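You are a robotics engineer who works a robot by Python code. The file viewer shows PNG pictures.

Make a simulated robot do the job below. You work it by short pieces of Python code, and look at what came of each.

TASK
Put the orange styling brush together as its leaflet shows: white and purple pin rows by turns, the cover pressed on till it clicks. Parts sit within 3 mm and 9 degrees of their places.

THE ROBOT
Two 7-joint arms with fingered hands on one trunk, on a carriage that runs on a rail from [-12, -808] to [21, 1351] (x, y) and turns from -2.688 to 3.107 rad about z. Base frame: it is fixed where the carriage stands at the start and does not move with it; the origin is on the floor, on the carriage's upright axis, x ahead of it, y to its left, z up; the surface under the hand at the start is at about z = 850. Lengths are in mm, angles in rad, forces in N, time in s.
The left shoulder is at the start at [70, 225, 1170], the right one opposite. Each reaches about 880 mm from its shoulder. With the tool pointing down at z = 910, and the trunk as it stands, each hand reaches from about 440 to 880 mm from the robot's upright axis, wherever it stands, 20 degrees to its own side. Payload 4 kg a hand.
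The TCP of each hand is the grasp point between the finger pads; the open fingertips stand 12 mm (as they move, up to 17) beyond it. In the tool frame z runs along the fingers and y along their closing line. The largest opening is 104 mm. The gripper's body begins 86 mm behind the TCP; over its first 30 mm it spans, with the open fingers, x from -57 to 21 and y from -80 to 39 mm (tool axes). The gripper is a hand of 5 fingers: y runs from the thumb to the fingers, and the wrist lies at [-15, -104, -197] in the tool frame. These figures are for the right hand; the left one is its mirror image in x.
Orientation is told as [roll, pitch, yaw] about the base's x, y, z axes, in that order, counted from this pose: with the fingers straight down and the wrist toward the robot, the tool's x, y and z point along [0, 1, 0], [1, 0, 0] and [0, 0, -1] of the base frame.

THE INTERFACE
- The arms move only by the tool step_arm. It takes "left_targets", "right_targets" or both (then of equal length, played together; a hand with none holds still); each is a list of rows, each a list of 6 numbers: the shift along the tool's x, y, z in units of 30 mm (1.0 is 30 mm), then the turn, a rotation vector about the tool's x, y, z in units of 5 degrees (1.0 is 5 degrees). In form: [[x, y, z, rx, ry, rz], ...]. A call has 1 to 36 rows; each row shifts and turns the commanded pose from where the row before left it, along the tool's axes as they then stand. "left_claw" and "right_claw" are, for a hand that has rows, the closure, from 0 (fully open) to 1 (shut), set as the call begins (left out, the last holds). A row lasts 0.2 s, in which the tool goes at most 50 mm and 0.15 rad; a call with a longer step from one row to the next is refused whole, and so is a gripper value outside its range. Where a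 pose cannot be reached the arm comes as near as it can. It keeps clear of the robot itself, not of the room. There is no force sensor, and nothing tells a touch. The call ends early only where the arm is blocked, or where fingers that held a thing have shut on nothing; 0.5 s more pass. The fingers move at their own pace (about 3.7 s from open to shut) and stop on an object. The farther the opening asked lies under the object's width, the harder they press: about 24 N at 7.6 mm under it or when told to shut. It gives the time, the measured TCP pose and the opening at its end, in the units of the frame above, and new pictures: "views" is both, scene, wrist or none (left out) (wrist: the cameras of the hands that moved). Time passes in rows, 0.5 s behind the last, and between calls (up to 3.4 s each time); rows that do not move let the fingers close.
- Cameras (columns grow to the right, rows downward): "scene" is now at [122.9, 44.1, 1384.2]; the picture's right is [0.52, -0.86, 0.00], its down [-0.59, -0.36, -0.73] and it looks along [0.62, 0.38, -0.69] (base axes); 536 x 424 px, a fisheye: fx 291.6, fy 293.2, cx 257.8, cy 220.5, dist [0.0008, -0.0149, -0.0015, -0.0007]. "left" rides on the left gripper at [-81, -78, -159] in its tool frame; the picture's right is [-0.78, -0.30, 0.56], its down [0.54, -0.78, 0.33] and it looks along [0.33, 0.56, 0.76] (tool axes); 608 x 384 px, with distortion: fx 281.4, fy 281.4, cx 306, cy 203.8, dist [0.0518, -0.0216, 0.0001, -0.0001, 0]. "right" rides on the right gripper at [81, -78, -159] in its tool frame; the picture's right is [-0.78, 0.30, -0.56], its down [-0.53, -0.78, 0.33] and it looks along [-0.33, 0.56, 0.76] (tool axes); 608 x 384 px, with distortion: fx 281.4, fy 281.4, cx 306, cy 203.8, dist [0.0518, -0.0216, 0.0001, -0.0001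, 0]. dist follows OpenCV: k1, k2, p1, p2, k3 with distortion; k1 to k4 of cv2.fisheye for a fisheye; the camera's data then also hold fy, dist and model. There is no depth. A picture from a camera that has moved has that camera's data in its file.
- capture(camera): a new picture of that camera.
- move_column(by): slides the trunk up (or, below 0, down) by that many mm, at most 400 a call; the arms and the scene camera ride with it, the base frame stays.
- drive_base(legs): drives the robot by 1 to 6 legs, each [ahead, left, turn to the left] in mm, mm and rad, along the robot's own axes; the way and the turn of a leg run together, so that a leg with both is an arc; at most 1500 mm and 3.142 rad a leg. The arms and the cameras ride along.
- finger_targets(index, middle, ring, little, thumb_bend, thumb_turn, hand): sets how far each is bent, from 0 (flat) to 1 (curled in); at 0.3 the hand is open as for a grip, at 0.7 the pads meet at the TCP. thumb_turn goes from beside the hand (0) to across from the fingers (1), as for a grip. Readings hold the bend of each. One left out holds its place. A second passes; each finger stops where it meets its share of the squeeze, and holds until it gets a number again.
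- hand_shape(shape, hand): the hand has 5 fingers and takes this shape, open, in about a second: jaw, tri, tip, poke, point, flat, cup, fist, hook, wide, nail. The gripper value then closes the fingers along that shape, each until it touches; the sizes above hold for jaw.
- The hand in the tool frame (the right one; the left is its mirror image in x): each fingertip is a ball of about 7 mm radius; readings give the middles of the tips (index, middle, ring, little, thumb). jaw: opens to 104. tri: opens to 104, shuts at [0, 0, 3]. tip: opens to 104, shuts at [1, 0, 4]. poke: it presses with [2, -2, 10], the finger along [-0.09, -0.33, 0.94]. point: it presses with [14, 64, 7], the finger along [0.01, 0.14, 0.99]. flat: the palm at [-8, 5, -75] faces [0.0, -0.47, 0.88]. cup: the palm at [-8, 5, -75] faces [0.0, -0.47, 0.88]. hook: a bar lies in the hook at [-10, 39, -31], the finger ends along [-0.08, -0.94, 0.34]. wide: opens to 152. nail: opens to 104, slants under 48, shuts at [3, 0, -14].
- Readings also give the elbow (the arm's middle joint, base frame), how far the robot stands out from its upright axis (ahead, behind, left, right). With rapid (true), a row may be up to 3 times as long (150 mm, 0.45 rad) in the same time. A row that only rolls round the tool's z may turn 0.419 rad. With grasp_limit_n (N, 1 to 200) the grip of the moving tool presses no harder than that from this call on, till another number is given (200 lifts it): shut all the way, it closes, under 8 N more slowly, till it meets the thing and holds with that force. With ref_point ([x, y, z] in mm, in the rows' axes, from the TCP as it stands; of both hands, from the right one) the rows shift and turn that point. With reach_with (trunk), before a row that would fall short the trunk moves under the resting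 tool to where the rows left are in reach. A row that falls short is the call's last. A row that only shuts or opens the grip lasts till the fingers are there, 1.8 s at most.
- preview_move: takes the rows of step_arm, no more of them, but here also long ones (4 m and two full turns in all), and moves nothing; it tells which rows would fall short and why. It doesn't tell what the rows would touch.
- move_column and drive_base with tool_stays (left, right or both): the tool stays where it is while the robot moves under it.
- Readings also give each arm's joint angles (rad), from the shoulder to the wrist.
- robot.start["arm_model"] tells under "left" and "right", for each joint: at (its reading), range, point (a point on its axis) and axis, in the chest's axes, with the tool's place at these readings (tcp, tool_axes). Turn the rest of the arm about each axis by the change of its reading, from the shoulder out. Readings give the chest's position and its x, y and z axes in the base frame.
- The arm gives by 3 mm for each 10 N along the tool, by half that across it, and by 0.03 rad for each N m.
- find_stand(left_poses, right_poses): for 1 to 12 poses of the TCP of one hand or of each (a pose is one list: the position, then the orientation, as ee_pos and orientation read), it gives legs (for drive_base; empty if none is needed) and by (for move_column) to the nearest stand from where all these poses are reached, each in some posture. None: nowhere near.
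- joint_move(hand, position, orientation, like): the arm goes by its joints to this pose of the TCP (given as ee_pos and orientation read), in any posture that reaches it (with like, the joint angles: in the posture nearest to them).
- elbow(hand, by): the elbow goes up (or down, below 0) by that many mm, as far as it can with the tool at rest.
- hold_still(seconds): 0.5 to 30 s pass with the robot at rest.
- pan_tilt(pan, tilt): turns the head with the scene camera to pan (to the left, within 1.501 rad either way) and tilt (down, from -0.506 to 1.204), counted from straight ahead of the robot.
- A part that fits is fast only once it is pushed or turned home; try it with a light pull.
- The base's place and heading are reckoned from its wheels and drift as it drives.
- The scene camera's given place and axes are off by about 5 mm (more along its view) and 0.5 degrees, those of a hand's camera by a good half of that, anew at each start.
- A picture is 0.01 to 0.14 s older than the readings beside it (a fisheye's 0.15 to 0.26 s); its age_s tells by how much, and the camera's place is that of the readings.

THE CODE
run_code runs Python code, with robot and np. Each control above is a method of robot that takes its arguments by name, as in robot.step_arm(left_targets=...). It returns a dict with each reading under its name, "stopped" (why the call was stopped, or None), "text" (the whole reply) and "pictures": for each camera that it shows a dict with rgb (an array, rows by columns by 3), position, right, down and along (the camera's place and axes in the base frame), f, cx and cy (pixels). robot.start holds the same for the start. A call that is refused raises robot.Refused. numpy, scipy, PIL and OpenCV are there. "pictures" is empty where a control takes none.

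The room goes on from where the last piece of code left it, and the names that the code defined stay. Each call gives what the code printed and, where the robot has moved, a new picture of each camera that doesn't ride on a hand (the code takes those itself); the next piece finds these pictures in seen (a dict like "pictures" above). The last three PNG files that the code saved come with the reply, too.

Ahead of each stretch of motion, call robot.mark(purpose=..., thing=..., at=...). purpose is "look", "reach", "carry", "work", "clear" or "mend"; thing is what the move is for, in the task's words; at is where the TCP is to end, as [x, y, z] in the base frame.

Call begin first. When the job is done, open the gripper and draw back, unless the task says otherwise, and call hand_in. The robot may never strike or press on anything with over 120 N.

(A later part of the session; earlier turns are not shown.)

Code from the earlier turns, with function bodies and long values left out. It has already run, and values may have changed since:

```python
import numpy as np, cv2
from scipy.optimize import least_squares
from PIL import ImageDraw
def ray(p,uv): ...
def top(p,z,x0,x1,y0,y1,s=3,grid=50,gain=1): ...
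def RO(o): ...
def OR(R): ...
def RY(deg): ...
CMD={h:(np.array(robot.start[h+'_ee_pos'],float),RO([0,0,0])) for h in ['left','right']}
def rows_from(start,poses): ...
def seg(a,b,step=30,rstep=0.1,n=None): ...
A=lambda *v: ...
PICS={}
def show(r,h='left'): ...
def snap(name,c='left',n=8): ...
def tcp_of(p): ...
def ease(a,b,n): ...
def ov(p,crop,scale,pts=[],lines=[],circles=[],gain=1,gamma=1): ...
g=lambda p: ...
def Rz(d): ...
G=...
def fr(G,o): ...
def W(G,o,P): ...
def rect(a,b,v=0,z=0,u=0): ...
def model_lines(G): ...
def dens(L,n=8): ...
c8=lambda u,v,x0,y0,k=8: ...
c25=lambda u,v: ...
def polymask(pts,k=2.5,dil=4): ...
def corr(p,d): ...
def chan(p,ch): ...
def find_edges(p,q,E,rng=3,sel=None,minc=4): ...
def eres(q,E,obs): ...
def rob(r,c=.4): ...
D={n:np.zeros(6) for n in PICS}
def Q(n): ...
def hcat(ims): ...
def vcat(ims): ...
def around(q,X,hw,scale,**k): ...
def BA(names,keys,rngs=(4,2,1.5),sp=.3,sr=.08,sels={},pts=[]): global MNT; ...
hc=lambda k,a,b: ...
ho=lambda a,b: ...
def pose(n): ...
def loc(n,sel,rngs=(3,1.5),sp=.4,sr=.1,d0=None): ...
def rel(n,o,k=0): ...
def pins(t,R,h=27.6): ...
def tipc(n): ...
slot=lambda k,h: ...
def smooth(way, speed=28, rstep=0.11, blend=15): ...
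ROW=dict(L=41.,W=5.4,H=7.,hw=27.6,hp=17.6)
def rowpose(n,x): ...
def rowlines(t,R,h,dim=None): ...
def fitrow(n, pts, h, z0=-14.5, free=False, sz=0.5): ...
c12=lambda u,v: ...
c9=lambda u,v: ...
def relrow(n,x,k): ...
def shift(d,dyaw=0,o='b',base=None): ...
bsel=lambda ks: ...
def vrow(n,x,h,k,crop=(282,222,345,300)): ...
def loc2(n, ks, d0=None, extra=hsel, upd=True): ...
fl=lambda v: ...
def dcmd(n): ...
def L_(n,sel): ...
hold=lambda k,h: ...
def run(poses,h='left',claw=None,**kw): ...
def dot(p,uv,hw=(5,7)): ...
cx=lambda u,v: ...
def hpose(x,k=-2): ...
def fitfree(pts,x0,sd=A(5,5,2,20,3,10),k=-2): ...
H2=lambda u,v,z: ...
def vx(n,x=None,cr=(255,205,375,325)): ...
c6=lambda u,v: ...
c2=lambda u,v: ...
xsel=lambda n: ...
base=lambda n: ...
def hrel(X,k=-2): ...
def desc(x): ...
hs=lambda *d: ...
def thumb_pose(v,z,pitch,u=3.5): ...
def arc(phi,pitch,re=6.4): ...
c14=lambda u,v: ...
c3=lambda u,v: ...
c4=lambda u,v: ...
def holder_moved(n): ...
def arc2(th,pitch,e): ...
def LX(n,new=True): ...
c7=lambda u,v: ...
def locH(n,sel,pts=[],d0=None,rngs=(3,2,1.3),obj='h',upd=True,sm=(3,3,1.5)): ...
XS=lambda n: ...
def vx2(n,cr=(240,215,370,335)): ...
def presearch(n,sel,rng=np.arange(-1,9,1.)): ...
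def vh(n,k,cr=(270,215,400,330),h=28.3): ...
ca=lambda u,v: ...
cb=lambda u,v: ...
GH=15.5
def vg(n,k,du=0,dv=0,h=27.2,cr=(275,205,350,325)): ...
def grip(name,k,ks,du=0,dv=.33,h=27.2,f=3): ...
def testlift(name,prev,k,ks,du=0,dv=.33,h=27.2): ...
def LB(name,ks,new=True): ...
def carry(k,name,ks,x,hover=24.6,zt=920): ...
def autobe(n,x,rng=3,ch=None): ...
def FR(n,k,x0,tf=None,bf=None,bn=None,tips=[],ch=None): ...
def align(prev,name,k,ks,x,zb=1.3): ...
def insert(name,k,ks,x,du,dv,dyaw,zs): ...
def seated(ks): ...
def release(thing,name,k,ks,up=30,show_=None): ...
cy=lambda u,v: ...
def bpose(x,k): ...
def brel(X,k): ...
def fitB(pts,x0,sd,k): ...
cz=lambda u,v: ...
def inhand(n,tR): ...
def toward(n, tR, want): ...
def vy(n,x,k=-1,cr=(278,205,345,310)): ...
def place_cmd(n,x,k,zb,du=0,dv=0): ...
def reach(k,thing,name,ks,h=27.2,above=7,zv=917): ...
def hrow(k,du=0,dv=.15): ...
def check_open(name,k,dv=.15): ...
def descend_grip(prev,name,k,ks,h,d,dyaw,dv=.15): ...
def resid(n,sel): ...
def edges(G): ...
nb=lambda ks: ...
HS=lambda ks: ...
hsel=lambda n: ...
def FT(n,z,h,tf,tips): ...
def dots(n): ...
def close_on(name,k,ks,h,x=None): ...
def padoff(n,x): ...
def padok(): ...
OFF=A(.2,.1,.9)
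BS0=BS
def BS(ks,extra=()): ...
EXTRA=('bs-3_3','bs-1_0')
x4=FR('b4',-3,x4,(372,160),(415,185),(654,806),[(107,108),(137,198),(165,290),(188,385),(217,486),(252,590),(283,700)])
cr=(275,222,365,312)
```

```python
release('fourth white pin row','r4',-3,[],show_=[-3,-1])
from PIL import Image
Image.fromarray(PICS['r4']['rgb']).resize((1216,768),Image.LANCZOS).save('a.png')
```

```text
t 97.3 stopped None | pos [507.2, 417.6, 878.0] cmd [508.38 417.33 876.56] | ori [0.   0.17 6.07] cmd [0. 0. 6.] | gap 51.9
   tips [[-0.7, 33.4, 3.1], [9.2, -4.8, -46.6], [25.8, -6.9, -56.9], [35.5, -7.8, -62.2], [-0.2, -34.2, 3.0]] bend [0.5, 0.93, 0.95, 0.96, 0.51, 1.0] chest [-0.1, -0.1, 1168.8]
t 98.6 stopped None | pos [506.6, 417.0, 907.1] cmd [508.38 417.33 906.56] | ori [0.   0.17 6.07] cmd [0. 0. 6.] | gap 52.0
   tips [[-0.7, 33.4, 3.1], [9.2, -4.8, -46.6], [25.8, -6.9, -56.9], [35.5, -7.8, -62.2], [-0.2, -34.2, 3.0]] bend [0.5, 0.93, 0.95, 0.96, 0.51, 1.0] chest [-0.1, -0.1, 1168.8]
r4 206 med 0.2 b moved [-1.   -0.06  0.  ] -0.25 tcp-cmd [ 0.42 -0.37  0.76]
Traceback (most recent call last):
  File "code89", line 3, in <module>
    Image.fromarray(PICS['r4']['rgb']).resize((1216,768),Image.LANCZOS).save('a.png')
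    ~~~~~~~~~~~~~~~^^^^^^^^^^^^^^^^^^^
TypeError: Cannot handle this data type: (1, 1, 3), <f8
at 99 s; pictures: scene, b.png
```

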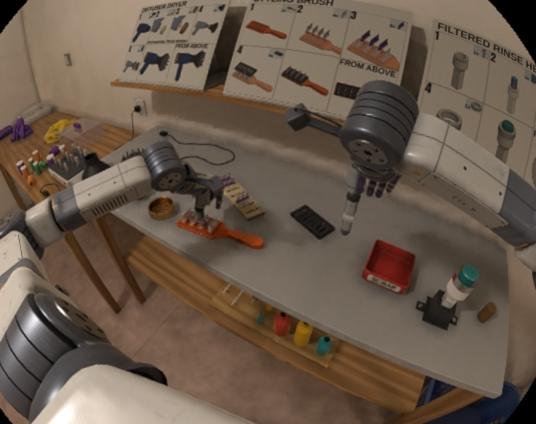

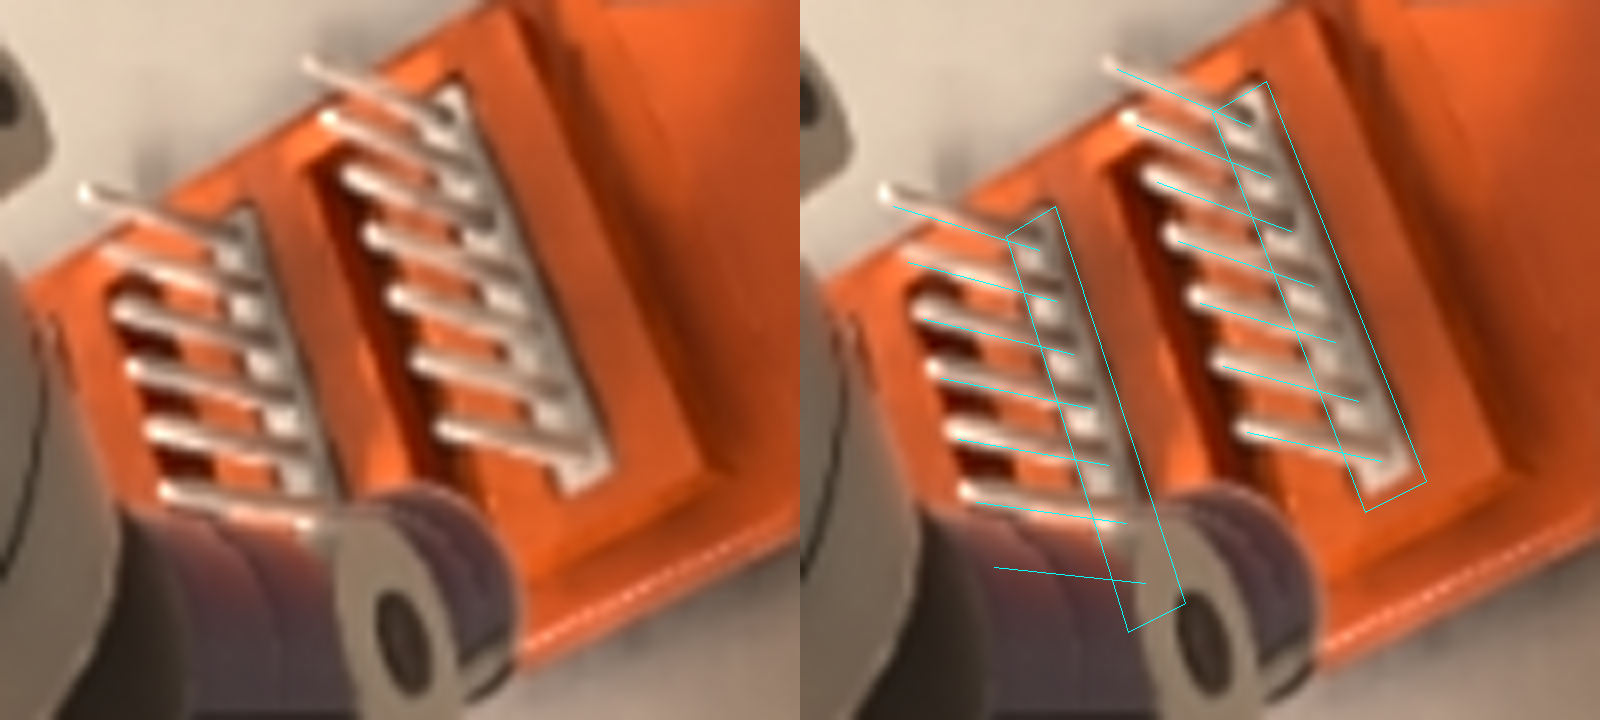

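```python
print(EXTRA,ROW,GH,OFF)
ov(Q('r4'),(200,180,440,384),6,gain=1.3,lines=dens(model_lines(G)[:8])).save('a.png')
```

```text
('bs-3_3', 'bs-1_0') {'L': 42.0, 'W': 6.0, 'H': 6.0, 'hw': 25.9, 'hp': 16.9} 15.5 [0.2 0.1 0.9]
at 99 s; pictures: a.png
```

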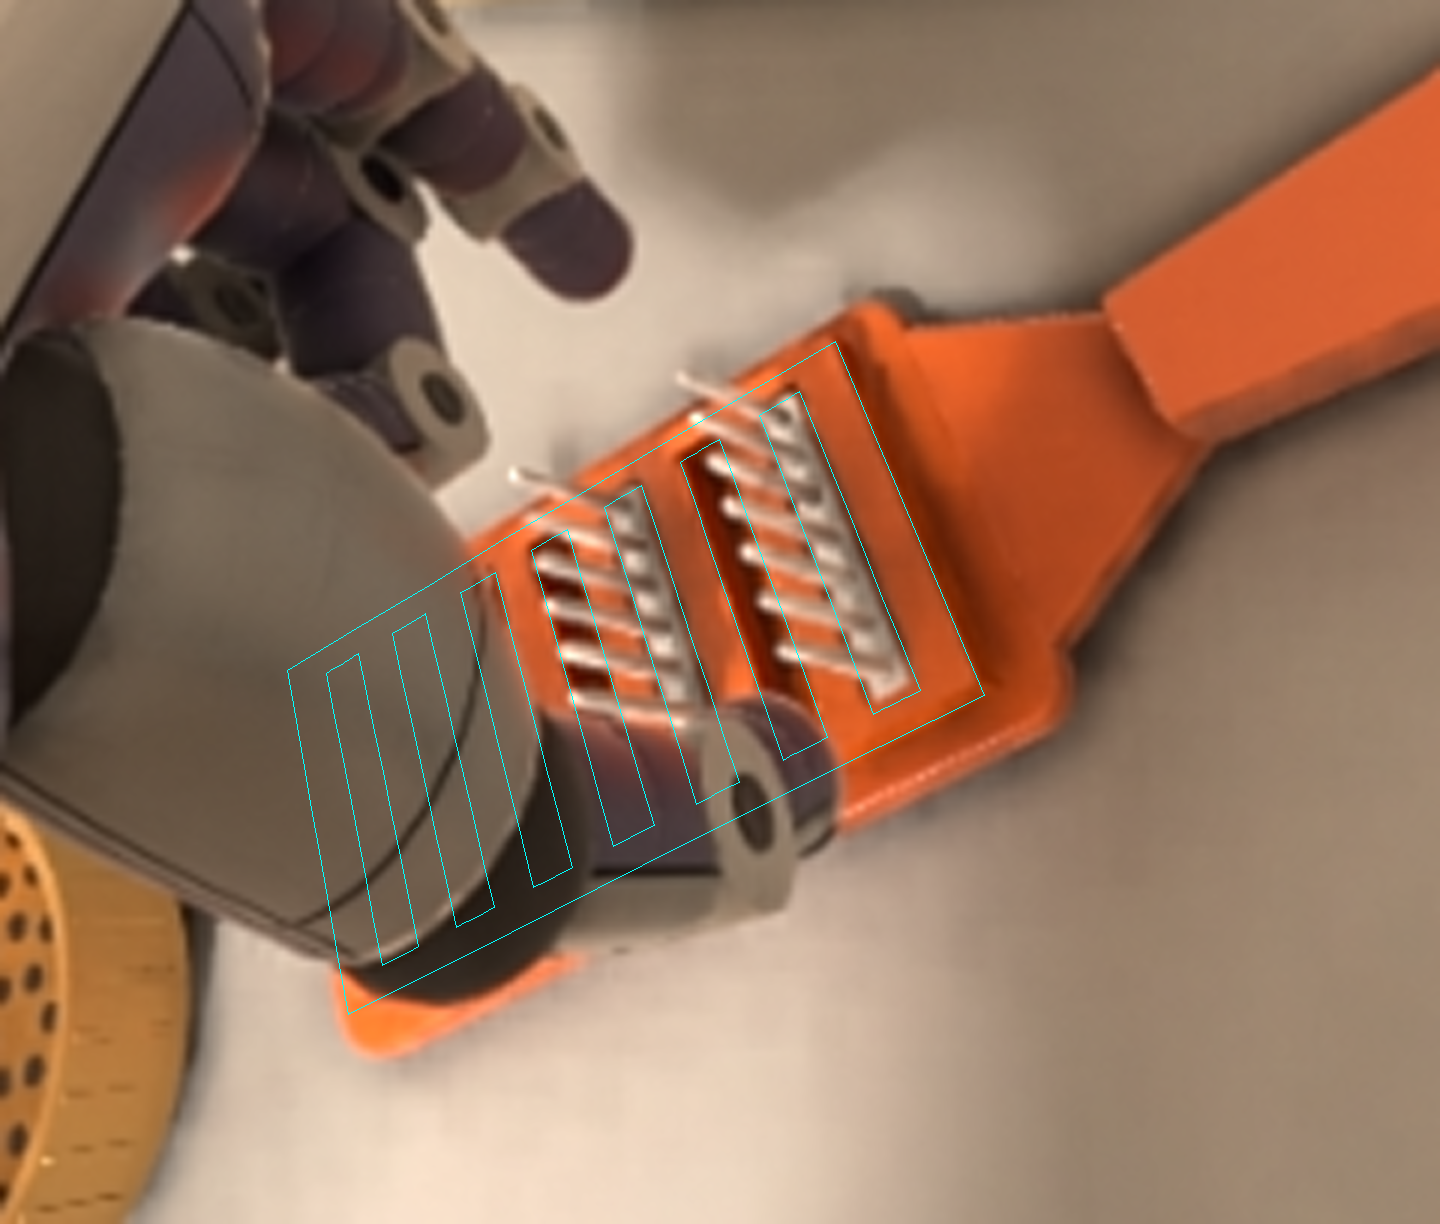

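```python
E=edges(G); to,Ro=fr(G,'b')
for n,e in E.items():
    if BS([])(n) or n.startswith('bs0') or n.startswith('bb'): print(n,Ro.T@(e[0]-to),Ro.T@(e[1]-to),e[3:],BS([])(n))
G.update(bx=505.03,by=459.10,byaw=5.86); EXTRA=()
def showobs(n,sel,crop,scale=6):
    ob=find_edges(PICS[n],Q(n),edges(G),1.5,sel); r=eres(Q(n),edges(G),ob)
    im=ov(Q(n),crop,scale,gain=1.3,lines=dens(model_lines(G)[:8])); d=ImageDraw.Draw(im)
    for o in ob:
        u,v=(o[2]+.5-crop[:2])*scale; d.ellipse([u-2,v-2,u+2,v+2],fill=(0,255,0))
    for nm in sorted(set(o[0] for o in ob)):
        rr=[x for x,o in zip(r,ob) if o[0]==nm]; print(nm,len(rr),np.median(rr).round(2),end=' | ')
    return im
LB('r4',[],new=False)
showobs('r4',BS([]),(240,160,500,384)).save('a.png')
```

```text
bs-3_3 [-21.4  -38.54   0.  ] [-21.4  -45.46   0.  ] ('r', 1) True
bs-1_0 [-21.4  -17.46   0.  ] [ 21.4  -17.46   0.  ] ('r', 1) True
bs0_0 [-21.4   -3.46   0.  ] [21.4  -3.46  0.  ] ('r', 1) False
bs0_1 [21.4  -3.46  0.  ] [21.4   3.46  0.  ] ('r', 1) False
bs0_2 [21.4   3.46  0.  ] [-21.4    3.46   0.  ] ('r', 1) False
bs0_3 [-21.4    3.46   0.  ] [-21.4   -3.46   0.  ] ('r', 1) False
bb_0 [-25.2  -53.05   0.  ] [ 25.2  -53.05   0.  ] ('r', -1) True
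bb_3 [-25.2   53.05   0.  ] [-25.2  -53.05   0.  ] ('r', -1) True
hs-3_0 [ 79.42 -98.13  -3.27] [ 116.49 -121.84   -3.27] ('r', 1) True
hs-3_3 [ 83.71 -91.44  -3.27] [ 79.42 -98.13  -3.27] ('r', 1) True
hs-2_0 [ 94.51 -74.55  -3.27] [131.58 -98.25  -3.27] ('r', 1) True
hs-2_3 [ 98.8  -67.85  -3.27] [ 94.51 -74.55  -3.27] ('r', 1) True
hs-1_0 [109.6  -50.96  -3.27] [146.67 -74.66  -3.27] ('r', 1) True
hs-1_3 [113.88 -44.26  -3.27] [109.6  -50.96  -3.27] ('r', 1) True
hs0_0 [124.68 -27.37  -3.27] [161.75 -51.08  -3.27] ('r', 1) True
hs0_3 [128.97 -20.67  -3.27] [124.68 -27.37  -3.27] ('r', 1) True
hs1_0 [139.77  -3.78  -3.27] [176.84 -27.49  -3.27] ('r', 1) True
hs1_3 [144.06   2.92  -3.27] [139.77  -3.78  -3.27] ('r', 1) True
hs2_0 [154.86  19.81  -3.27] [191.93  -3.9   -3.27] ('r', 1) True
hs2_3 [159.14  26.5   -3.27] [154.86  19.81  -3.27] ('r', 1) True
hs3_0 [169.95  43.39  -3.27] [207.01  19.69  -3.27] ('r', 1) True
hs3_3 [174.23  50.09  -3.27] [169.95  43.39  -3.27] ('r', 1) True
ht_2 [224.14  35.77  -3.27] [177.36  65.69  -3.27] ('r', -1) True
Hs-3_1 [ 116.49 -121.84   -3.27] [ 120.78 -115.14   -3.27] ('r', 1) True
Hs-3_2 [ 120.78 -115.14   -3.27] [ 83.71 -91.44  -3.27] ('r', 1) True
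Hs-2_1 [131.58 -98.25  -3.27] [135.86 -91.56  -3.27] ('r', 1) True
Hs-2_2 [135.86 -91.56  -3.27] [ 98.8  -67.85  -3.27] ('r', 1) True
Hs0_1 [161.75 -51.08  -3.27] [166.04 -44.38  -3.27] ('r', 1) True
Hs0_2 [166.04 -44.38  -3.27] [128.97 -20.67  -3.27] ('r', 1) True
r4 179 med 0.12 b moved [-0.   -0.07  0.  ] -0.0 tcp-cmd [ 0.03 -0.36  0.56]
Hs-2_1 2 0.05 | Hs-2_2 18 0.45 | Hs-3_1 2 0.15 | Hs-3_2 19 0.4 | Hs0_1 1 0.0 | Hs0_2 16 0.25 | bb_0 30 0.0 | bb_3 1 -0.9 | hs-1_0 17 0.2 | hs-1_3 1 0.0 | hs-2_0 18 0.1 | hs-2_3 2 0.0 | hs-3_0 20 0.15 | hs-3_3 2 -0.0 | hs0_0 11 0.1 | hs0_3 1 0.2 | hs1_0 7 0.5 | hs2_0 7 0.1 | hs3_0 3 0.1 | ht_2 1 0.2 |
at 99 s; pictures: a.png
```

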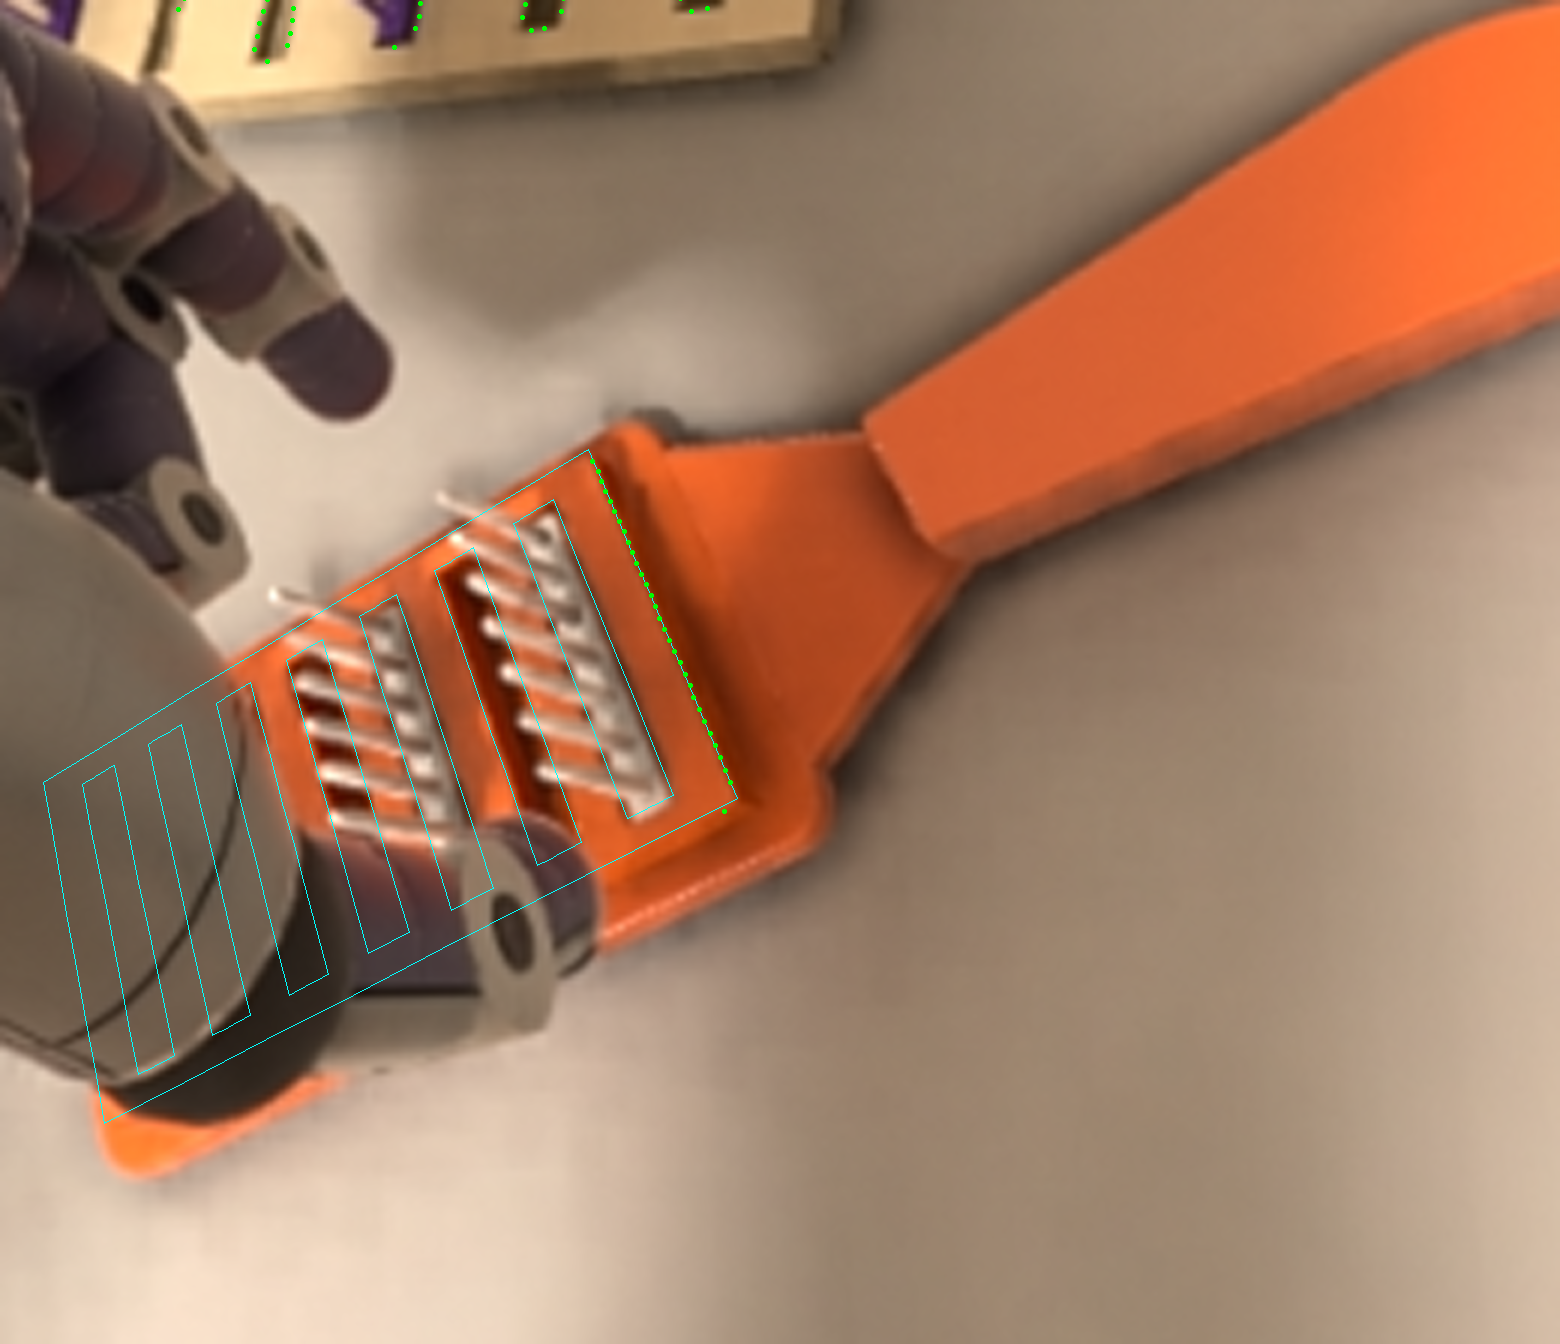

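```python
for n,p in PICS.items():
    if 'cmd' in p: print(n,np.round(p['cmd'][0],1),np.degrees(OR(p['cmd'][1])).round(1),n in D,end='\n')
```

```text
s [ 414.6  467.3 1087.3] [0. 0. 0.] True
m1 [520. 412. 975.] [  0.   0. -12.] True
h1 [612. 357. 912.] [  0.   0. -26.] True
h1b [612. 357. 912.] [  0.   0. -26.] True
R1 [ 512.7   90.3 1069.5] [0. 0. 0.] True
g1 [609.8 355.8 876.3] [  0.    0.  -26.9] True
g1c [609.8 355.8 876.3] [  0.    0.  -26.9] True
l1 [609.8 355.8 918.3] [  0.    0.  -26.9] True
R2 [ 512.7   90.3 1069.5] [0. 0. 0.] True
b1 [498.6 501.  895. ] [0.  0.  6.6] True
b1b [499.8 500.4 884.5] [0.  0.  6.7] True
b1c [499.7 500.9 876.5] [0.  0.  6.8] True
b1d [499.6 501.5 875.2] [0.  0.  6.8] True
r1 [499.6 501.5 905.2] [0.  0.  6.8] True
g2 [623.9 381.  875.9] [  0.    0.  -27.1] True
b2g [623.9 381.  875.9] [  0.    0.  -27.1] True
b2 [503.1 472.2 888.1] [0.  0.  6.6] True
x1 [611.3 390.6 919.1] [ -0.2  -0.3 -24. ] True
R3 [ 512.7   90.3 1069.5] [0. 0. 0.] True
x2 [618.9 364.5 876.6] [ 0.   0.  62.9] True
x3 [618.4 363.6 872. ] [ 0.   0.  62.9] True
x4 [620.8 368.4 883.9] [  0.  -14.   62.9] True
R4 [ 512.7   90.3 1069.5] [0. 0. 0.] True
x5 [619.7 368.8 873.7] [ 0.  -5.  62.9] True
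x6 [621.4 372.1 891.5] [  0.1 -21.   62.9] True
x7 [621.4 372.1 891.5] [  0.1 -21.   62.9] True
x8 [617.9 370.2 856.9] [ 0.  -9.  62.7] True
x9 [625.8 386.4 875.4] [-0.  -9.  62.7] True
x10 [632.  398.3 877.5] [-0.  -9.  62.7] True
h2 [626.  386.5 907.5] [  0.    0.  -27.7] True
g2b [625.5 387.3 876.1] [  0.    0.  -27.8] True
g2c [625.5 387.3 876.1] [  0.    0.  -27.8] True
g2d [625.5 387.3 878.1] [  0.    0.  -27.8] True
b2b [504.1 472.9 883.4] [0.  0.  7.6] True
b2c [504.9 473.1 880.2] [0.  0.  7.1] True
b2d [504.9 473.5 875.8] [0.  0.  7.1] True
r2 [504.9 473.5 906.3] [0.  0.  7.1] True
h3 [651.7 436.4 883.2] [  0.    0.  -27.3] True
g3 [652.4 436.3 876.2] [  0.    0.  -27.6] True
g3c [652.4 436.3 876.2] [  0.    0.  -27.6] True
g3d [652.4 436.3 878.2] [  0.    0.  -27.6] True
b3 [507.7 446.3 887.9] [0.  0.  6.2] True
b3b [507.5 446.  884.5] [0.  0.  5.5] True
y1 [507.5 446.  884.5] [0.  0.  5.5] True
y2 [507.2 449.  884.5] [0.  0.  5.5] True
y3 [518.2 436.7 883.9] [ 0.   0.  -8.4] True
y4 [518.2 436.7 883.9] [ 0.   0.  -8.4] True
b3c [505.4 445.6 885.1] [0. 0. 3.] True
b3d [505.5 445.3 881.3] [0.  0.  3.1] True
b3e [505.5 445.3 876.8] [0.  0.  3.1] True
r3 [505.5 445.3 907.3] [0.  0.  3.1] True
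h4 [663.8 461.4 883. ] [  0.    0.  -27.4] True
g4 [664.  461.3 874.8] [  0.    0.  -27.2] True
g4c [664.  461.3 874.8] [  0.    0.  -27.2] True
g4e [664.5 461.6 874.8] [  0.    0.  -27.7] True
g4f [664.5 461.6 874.8] [  0.    0.  -27.7] True
b4 [509.2 417.7 887.4] [0. 0. 6.] True
b4b [508.2 417.6 883.3] [0. 0. 6.] True
b4c [508.4 417.3 881.1] [0. 0. 6.] True
b4d [508.4 417.3 878.8] [0. 0. 6.] True
b4e [508.4 417.3 876.1] [0. 0. 6.] True
r4 [508.4 417.3 906.6] [0. 0. 6.] True
at 99 s; pictures: none, as the robot has not moved
```

```python
def bpt(n,uv,z):
    q=Q(n); d=ray(q,uv)[0]; X=q['position']+d*(G['bz']+z-q['position'][2])/d[2]; to,Ro=fr(G,'b'); return Ro.T@(X-to)
c6=lambda u,v:A(u/6+240-.5,v/6+160-.5)
OL={}
for nm,a,b,z,ch in [('pf',(225,658),(610,425),-7.4,'o'),('nf',(680,449),(850,433),-7.4,'o'),('hf',(880,407),(1370,88),1,'o'),('hn',(985,562),(1540,352),-12.4,'o'),('nn',(835,757),(960,588),-12.4,'o'),('pn',(612,947),(810,853),-12.4,'o')]:
    OL[nm]=[bpt('r4',c6(*a),z),bpt('r4',c6(*b),z),ch]; print(nm,OL[nm])
OL['pf'][0][1]=45; OL['pf'][0][0]=OL['pf'][1][0]; OL['pn'][0][1]=48; OL['pn'][0][0]=OL['pn'][1][0]
_e4=edges
def edges(G,OL_=None):
    E=_e4(G)
    for nm,(a,b,ch) in (OL_ or OL).items():
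        c=(a+b)/2; d=(b-a)/np.linalg.norm(b-a); nn=A(-d[1],d[0],0); nn*=np.sign(nn[0]*c[0]); 
        E['O'+nm]=(W(G,'b',a),W(G,'b',b),W(G,'b',c-5*nn),ch,-1)
    return E
EMPTY={'m1':range(-3,4),'b1':range(-3,3),'b1b':range(-3,3),'b1d':range(-3,3),'r1':range(-3,3),'b2':range(-3,2),'b2b':range(-3,1),'b2d':range(-3,1),'r2':range(-3,1),'b3':[-3,-2],'b3c':[-3,-2],'b3e':[-3,-2],'r3':[-3,-2]}
GP={}
def fitplanar(n,sel,g0,rngs=(4,3,2,1.3)):
    x=np.zeros(3); gg=lambda x:dict(g0,bx=g0['bx']+x[0],by=g0['by']+x[1],byaw=g0['byaw']+x[2]); q=Q(n)
    for rng in rngs:
        ob=find_edges(PICS[n],q,edges(gg(x)),rng,sel)
        x=least_squares(lambda y:np.r_[y/A(2,2,1),rob(eres(q,edges(gg(y)),ob),max(.4,rng/3))/.6],x).x
    r=eres(q,edges(gg(x)),ob); print(n,x,len(ob),np.median(abs(r)).round(2)); return gg(x)
for n,ks in EMPTY.items():
    GP[n]=fitplanar(n,bsel(list(ks)),G)
    ob=find_edges(PICS[n],Q(n),edges(GP[n]),4,lambda s:s[0]=='O'); r=eres(Q(n),edges(GP[n]),ob)
    print('    ',[(nm,len(rr),float(np.median(rr).round(2))) for nm in sorted(set(o[0] for o in ob)) for rr in [[x for x,o in zip(r,ob) if o[0]==nm]]])
```

```text
pf [array([30.92, 18.92, -7.4 ]), array([ 30.48, -54.94,  -7.4 ]), 'o']
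nf [array([ 21.71, -62.86,  -7.4 ]), array([ 11.36, -84.63,  -7.4 ]), 'o']
hf [array([  8.82, -91.02,   1.  ]), array([  12.95, -155.66,    1.  ]), 'o']
hn [array([-10.02, -90.85, -12.4 ]), array([ -17.51, -153.44,  -12.4 ]), 'o']
nn [array([-22.81, -62.76, -12.4 ]), array([-11.44, -86.6 , -12.4 ]), 'o']
pn [array([-31.39, -24.72, -12.4 ]), array([-31.65, -54.6 , -12.4 ]), 'o']
m1 [-1.53  0.14  0.64] 297 0.1
     [('Ohf', 34, -1.4), ('Ohn', 31, 2.4), ('Onf', 10, -0.6), ('Onn', 13, 0.9), ('Opf', 18, -0.05), ('Opn', 44, 0.9)]
b1 [-1.5   0.12  0.71] 472 0.12
     [('Ohf', 60, -1.6), ('Ohn', 44, 2.2), ('Onf', 19, -0.4), ('Onn', 20, 0.85), ('Opf', 63, 0.1), ('Opn', 76, 1.1)]
b1b [-1.32  0.23  0.72] 478 0.11
     [('Ohf', 61, -1.7), ('Ohn', 44, 2.25), ('Onf', 20, -0.4), ('Onn', 21, 1.1), ('Opf', 65, -0.1), ('Opn', 75, 1.2)]
b1d [-1.28  0.22  0.6 ] 479 0.12
     [('Ohf', 61, -1.6), ('Ohn', 44, 2.2), ('Onf', 21, -0.4), ('Onn', 22, 0.9), ('Opf', 65, -0.1), ('Opn', 74, 1.2)]
r1 [-1.17  0.23  0.54] 451 0.11
     [('Ohf', 58, -1.55), ('Ohn', 43, 2.1), ('Onf', 19, -0.4), ('Onn', 19, 1.0), ('Opf', 61, 0.1), ('Opn', 73, 1.0)]
b2 [-1.07 -0.15  0.5 ] 306 0.11
     [('Ohf', 63, -1.7), ('Ohn', 44, 2.45), ('Onf', 17, -0.3), ('Onn', 19, 1.1), ('Opf', 55, 0.0), ('Opn', 48, 1.2)]
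b2b [-0.95 -0.14  0.54] 310 0.11
     [('Ohf', 66, -1.6), ('Ohn', 45, 2.3), ('Onf', 18, -0.4), ('Onn', 20, 0.75), ('Opf', 58, -0.05), ('Opn', 48, 1.0)]
b2d [-0.36 -0.16  0.28] 316 0.17
     [('Ohf', 68, -1.55), ('Ohn', 47, 2.3), ('Onf', 18, -0.35), ('Onn', 21, 0.8), ('Opf', 50, -0.1), ('Opn', 47, 1.1)]
r2 [-0.46 -0.34  0.32] 300 0.12
     [('Ohf', 59, -1.4), ('Ohn', 48, 2.3), ('Onf', 16, -0.5), ('Onn', 18, 0.8), ('Opf', 56, 0.0), ('Opn', 52, 1.0)]
b3 [-2.28  0.21  0.18] 166 0.19
     [('Ohf', 14, -3.7), ('Ohn', 5, 3.6), ('Onf', 15, -2.4), ('Onn', 18, 3.4), ('Opf', 40, -2.1), ('Opn', 26, 3.55)]
b3c [-0.63  0.65  0.29] 165 0.12
     [('Ohf', 55, -1.5), ('Ohn', 45, 2.1), ('Onf', 15, -0.3), ('Onn', 18, 0.7), ('Opf', 38, -0.3), ('Opn', 28, 0.8)]
b3e [ 0.41 -0.26  0.13] 164 0.12
     [('Ohf', 58, -2.05), ('Ohn', 39, 2.3), ('Onf', 15, -0.3), ('Onn', 19, 0.8), ('Opf', 30, -0.1), ('Opn', 25, 0.8)]
r3 [ 0.38 -0.26  0.19] 162 0.12
     [('Ohf', 50, -1.6), ('Ohn', 40, 2.5), ('Onf', 14, -0.5), ('Onn', 16, 1.0), ('Opf', 45, 0.0), ('Opn', 32, 0.9)]
at 99 s; pictures: none, as the robot has not moved
```

```python
NM=list(OL); names=[n for n in EMPTY if n!='b3']
OB={n:find_edges(PICS[n],Q(n),edges(GP[n]),4,lambda s:s[0]=='O') for n in names}; QQ={n:Q(n) for n in names}
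def mk(x):
    o={}
    for i,nm in enumerate(NM):
        a,b,ch=OL[nm]; o[nm]=[a+A(x[3*i],0,x[3*i+2]),b+A(x[3*i+1],0,x[3*i+2]),ch]
    return o
def f(x):
    o=mk(x); return np.concatenate([x/4]+[eres(QQ[n],edges(GP[n],o),OB[n]) for n in names])
so=least_squares(f,np.zeros(18),loss='cauchy',f_scale=.4); OL=mk(so.x); print(OL, np.median(abs(so.fun)))
BS=lambda ks,extra=():(lambda n:BS0(ks)(n) or n[0]=='O' or n in EXTRA)
G.update(bx=505.03,by=459.10,byaw=5.86)
for n in ('b4b','b4c','b4d','b4e','r4'): LB(n,[],new=False)
showobs('r4',BS([]),(240,160,500,384)).save('a.png'); print(G)
```

```text
{'pf': [array([29.81, 45.  , -5.94]), array([ 29.63, -54.94,  -5.94]), 'o'], 'nf': [array([ 22.42, -62.86,  -7.63]), array([ 11.55, -84.63,  -7.63]), 'o'], 'hf': [array([  9.26, -91.02,   1.36]), array([  14.25, -155.66,    1.36]), 'o'], 'hn': [array([ -8.96, -90.85, -13.84]), array([ -13.83, -153.44,  -13.84]), 'o'], 'nn': [array([-22.45, -62.76, -12.62]), array([-10.55, -86.6 , -12.62]), 'o'], 'pn': [array([-30.67,  48.  , -13.91]), array([-30.58, -54.6 , -13.91]), 'o']} 0.11572097359897615
b4b 360 med 0.11 b moved [ 0.31 -0.11  0.  ] 0.24 tcp-cmd [ 0.69  0.27 -0.75]
b4c 357 med 0.11 b moved [ 0.05 -0.01  0.  ] 0.01 tcp-cmd [0.67 0.06 0.48]
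b4d 366 med 0.11 b moved [-0.46  0.01  0.  ] -0.19 tcp-cmd [0.51 0.09 0.22]
b4e 365 med 0.1 b moved [-0.02 -0.06  0.  ] 0.0 tcp-cmd [0.23 0.83 0.83]
r4 341 med 0.1 b moved [-0.27  0.04  0.  ] 0.03 tcp-cmd [ 0.33 -0.3   0.17]
Hs-2_1 2 0.05 | Hs-2_2 18 0.45 | Hs-3_1 2 0.15 | Hs-3_2 19 0.4 | Hs0_1 1 0.0 | Hs0_2 16 0.3 | Ohf 47 0.0 | Ohn 47 -0.1 | Onf 12 0.1 | Onn 16 0.05 | Opf 26 -0.05 | Opn 13 -0.1 | bb_0 30 0.0 | hs-1_0 17 0.1 | hs-1_3 1 0.1 | hs-2_0 18 0.1 | hs-2_3 2 0.05 | hs-3_0 20 0.15 | hs-3_3 2 0.05 | hs0_0 12 0.1 | hs0_3 1 0.3 | hs1_0 7 0.5 | hs2_0 7 0.0 | hs3_0 3 0.1 | ht_2 1 0.1 | {'bx': 504.65313686539497, 'by': 458.9347710205211, 'bz': 863.7561245026382, 'byaw': 5.953839441676134, 'bp': 14.0, 'bL': 42.8, 'bW': 6.92, 'bA': 50.4, 'bB': 106.1, 'hx': 651.7941298240618, 'hy': 437.05524027309065, 'hz': 860.4859008256634, 'hyaw': -27.111911146835922, 'hp': 28.0, 'hL': 44.0, 'hW': 7.95, 'hA': 55.521034506227096, 'hB': 205.6035012736743, 'cx': 663.5335350272903, 'cy': 209.22553239083422, 'cz': 861.4927132252208, 'cyaw': -22.185261010015303, 'cA': 56.9823955481858, 'cB': 113.12420961267698, 'tz': 851.3112155724283}
at 99 s; pictures: a.png
```

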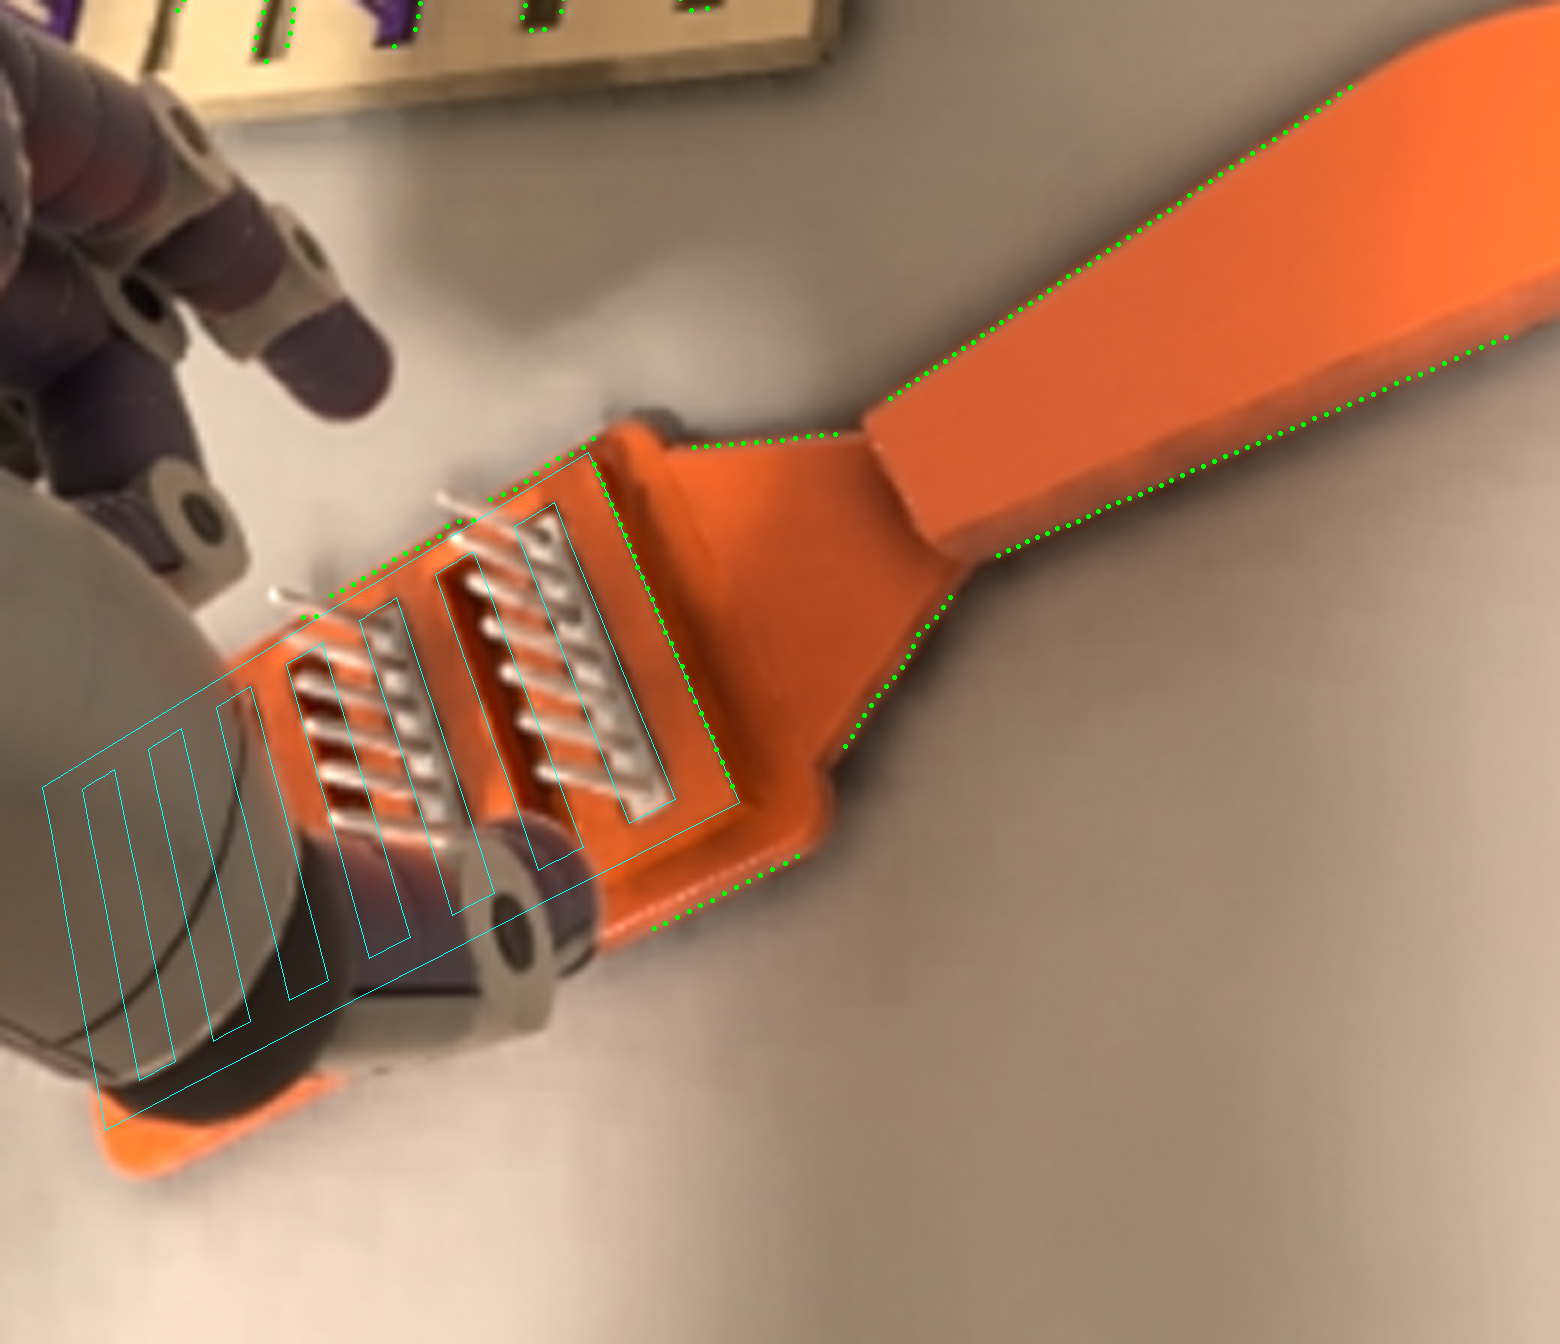

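```python
def reach(k,thing,name,ks,h=18.8,above=7,zv=910):
    RH=RY(G['hyaw']-.5); tg=hold(k,GH+above)-A(.05,.4,1.2)
    robot.mark(purpose='reach',thing=thing,at=fl(hold(k,GH)))
    run(smooth([CMD['left'],(A(tg[0],tg[1],zv),RH),(tg,RH)],blend=16))
    snap(name); locH(name,HS(ks),sm=(.4,.4,.2)); rel(name,'h',k); check_open(name,k); vg(name,k,0,.15,h).save('a.png')
reach(-1,'first purple pin row','h5',[-3,-2,0,1])
```

```text
t 101.1 stopped None | pos [638.7, 412.9, 882.6] cmd [638.98 411.73 881.79] | ori [  0.23   0.29 -27.39] cmd [  0.     0.   -27.61] | gap 52.0
   tips [[-0.7, 33.4, 3.1], [9.2, -4.8, -46.6], [25.8, -6.9, -56.9], [35.5, -7.8, -62.2], [-0.2, -34.2, 3.0]] bend [0.5, 0.93, 0.95, 0.96, 0.51, 1.0] chest [-0.2, -0.2, 1168.8]
h5 353 med 0.1 h moved [ 0.16 -0.14  0.  ] -0.06 tcp-cmd [0.07 0.88 0.88]
rel to h -1 [-0.33  0.57 22.18] [ 0.13  0.19 -0.21]
row in hand [  0.4   -0.47 -20.28  -0.13  -0.19   0.21]
dots [array([-9.63, 37.3 ]), array([ -6.86, -41.08])]
row rel index -0.37 rel thumb -0.63
at 101 s; pictures: scene, a.png
```

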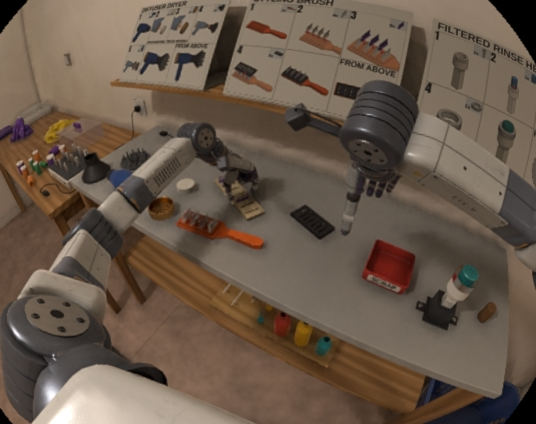

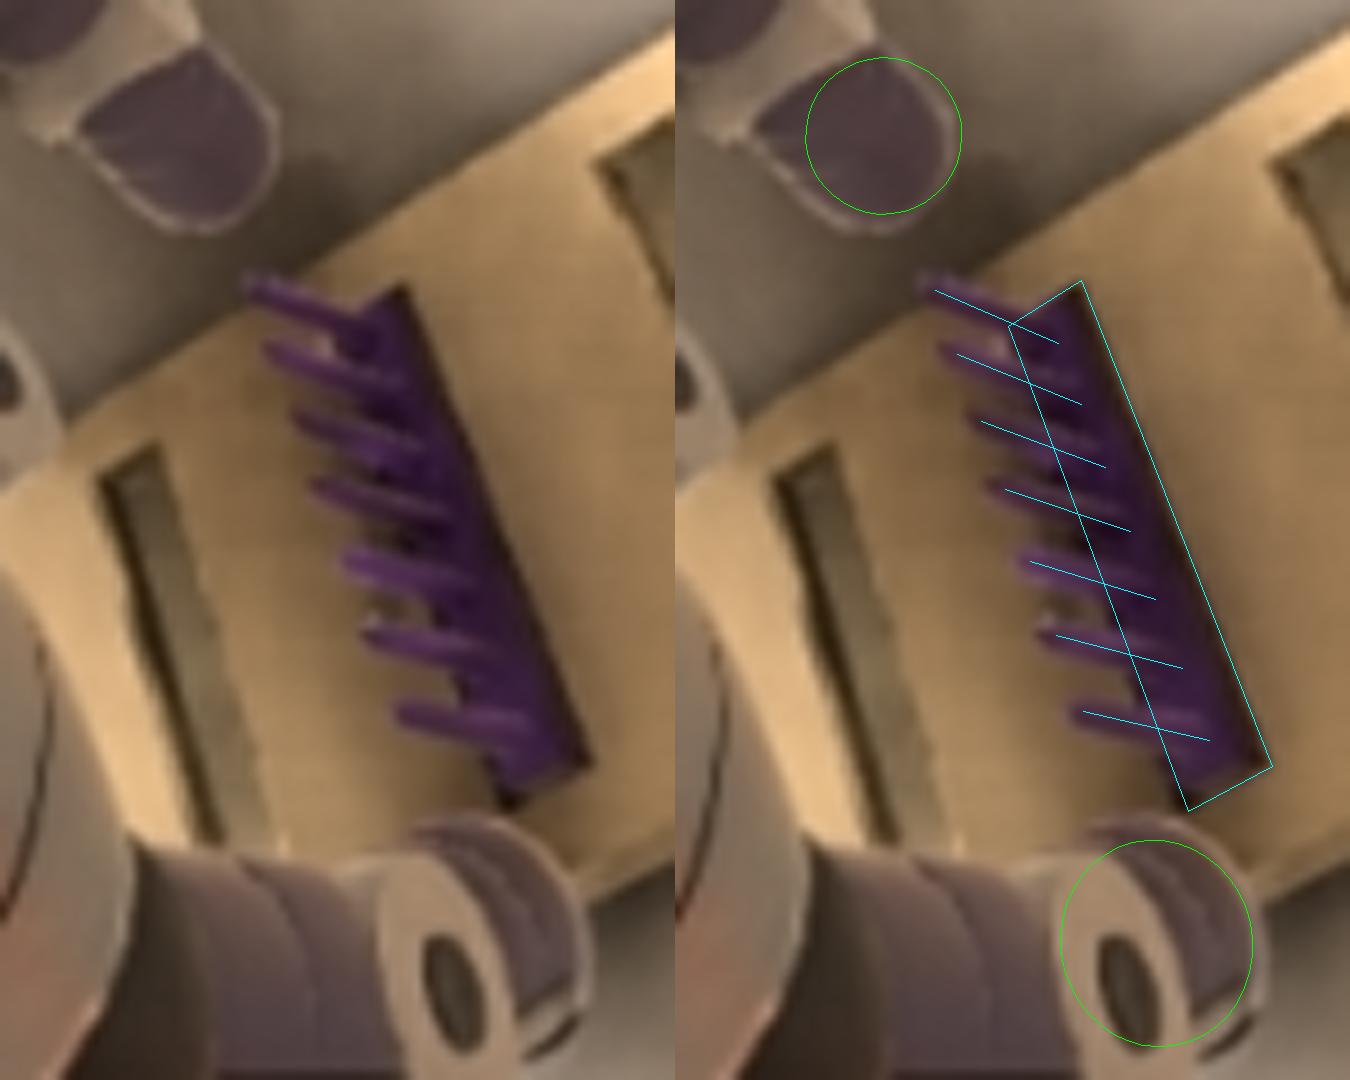

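```python
x5=descend_grip('h5','g5',-1,[-3,-2,0,1],ROW['hp'],(0,-.65,-6.8),-.6,dv=.25)
```

```text
t 101.9 stopped None | pos [639.4, 413.9, 875.2] cmd [638.69 411.15 874.99] | ori [  0.17   0.29 -27.9 ] cmd [  0.     0.   -28.21] | gap 52.0
   tips [[-0.7, 33.4, 3.1], [9.2, -4.8, -46.6], [25.8, -6.9, -56.9], [35.5, -7.8, -62.2], [-0.2, -34.2, 3.0]] bend [0.5, 0.93, 0.95, 0.96, 0.51, 1.0] chest [-0.2, -0.1, 1168.8]
g5 345 med 0.1 h moved [ 0.1  -0.01  0.  ] -0.03 tcp-cmd [0.32 1.08 0.89]
row in hand [  0.32  -0.01 -13.48  -0.15  -0.15   0.68]
dots [array([-9.8 , 37.12]), array([ -6.88, -41.08])]
row rel index 0.41 rel thumb -0.31
t 103.4 stopped None | pos [639.4, 413.9, 875.1] cmd [638.69 411.15 874.99] | ori [  0.17   0.29 -27.9 ] cmd [  0.     0.   -28.21] | gap 35.1
   tips [[-0.6, 24.4, 3.7], [8.9, -4.2, -49.8], [24.6, -6.6, -57.9], [35.6, -8.6, -64.5], [-0.1, -25.5, 3.1]] bend [0.57, 0.95, 0.97, 0.98, 0.56, 1.0] chest [-0.1, -0.1, 1168.8]
g5c 344 med 0.1 h moved [0.04 0.03 0.  ] -0.04 tcp-cmd [0.34 1.15 0.83]
dots [array([-9.72, 29.32]), array([ -7.04, -35.04])]
at 103 s; pictures: scene, a.png
```

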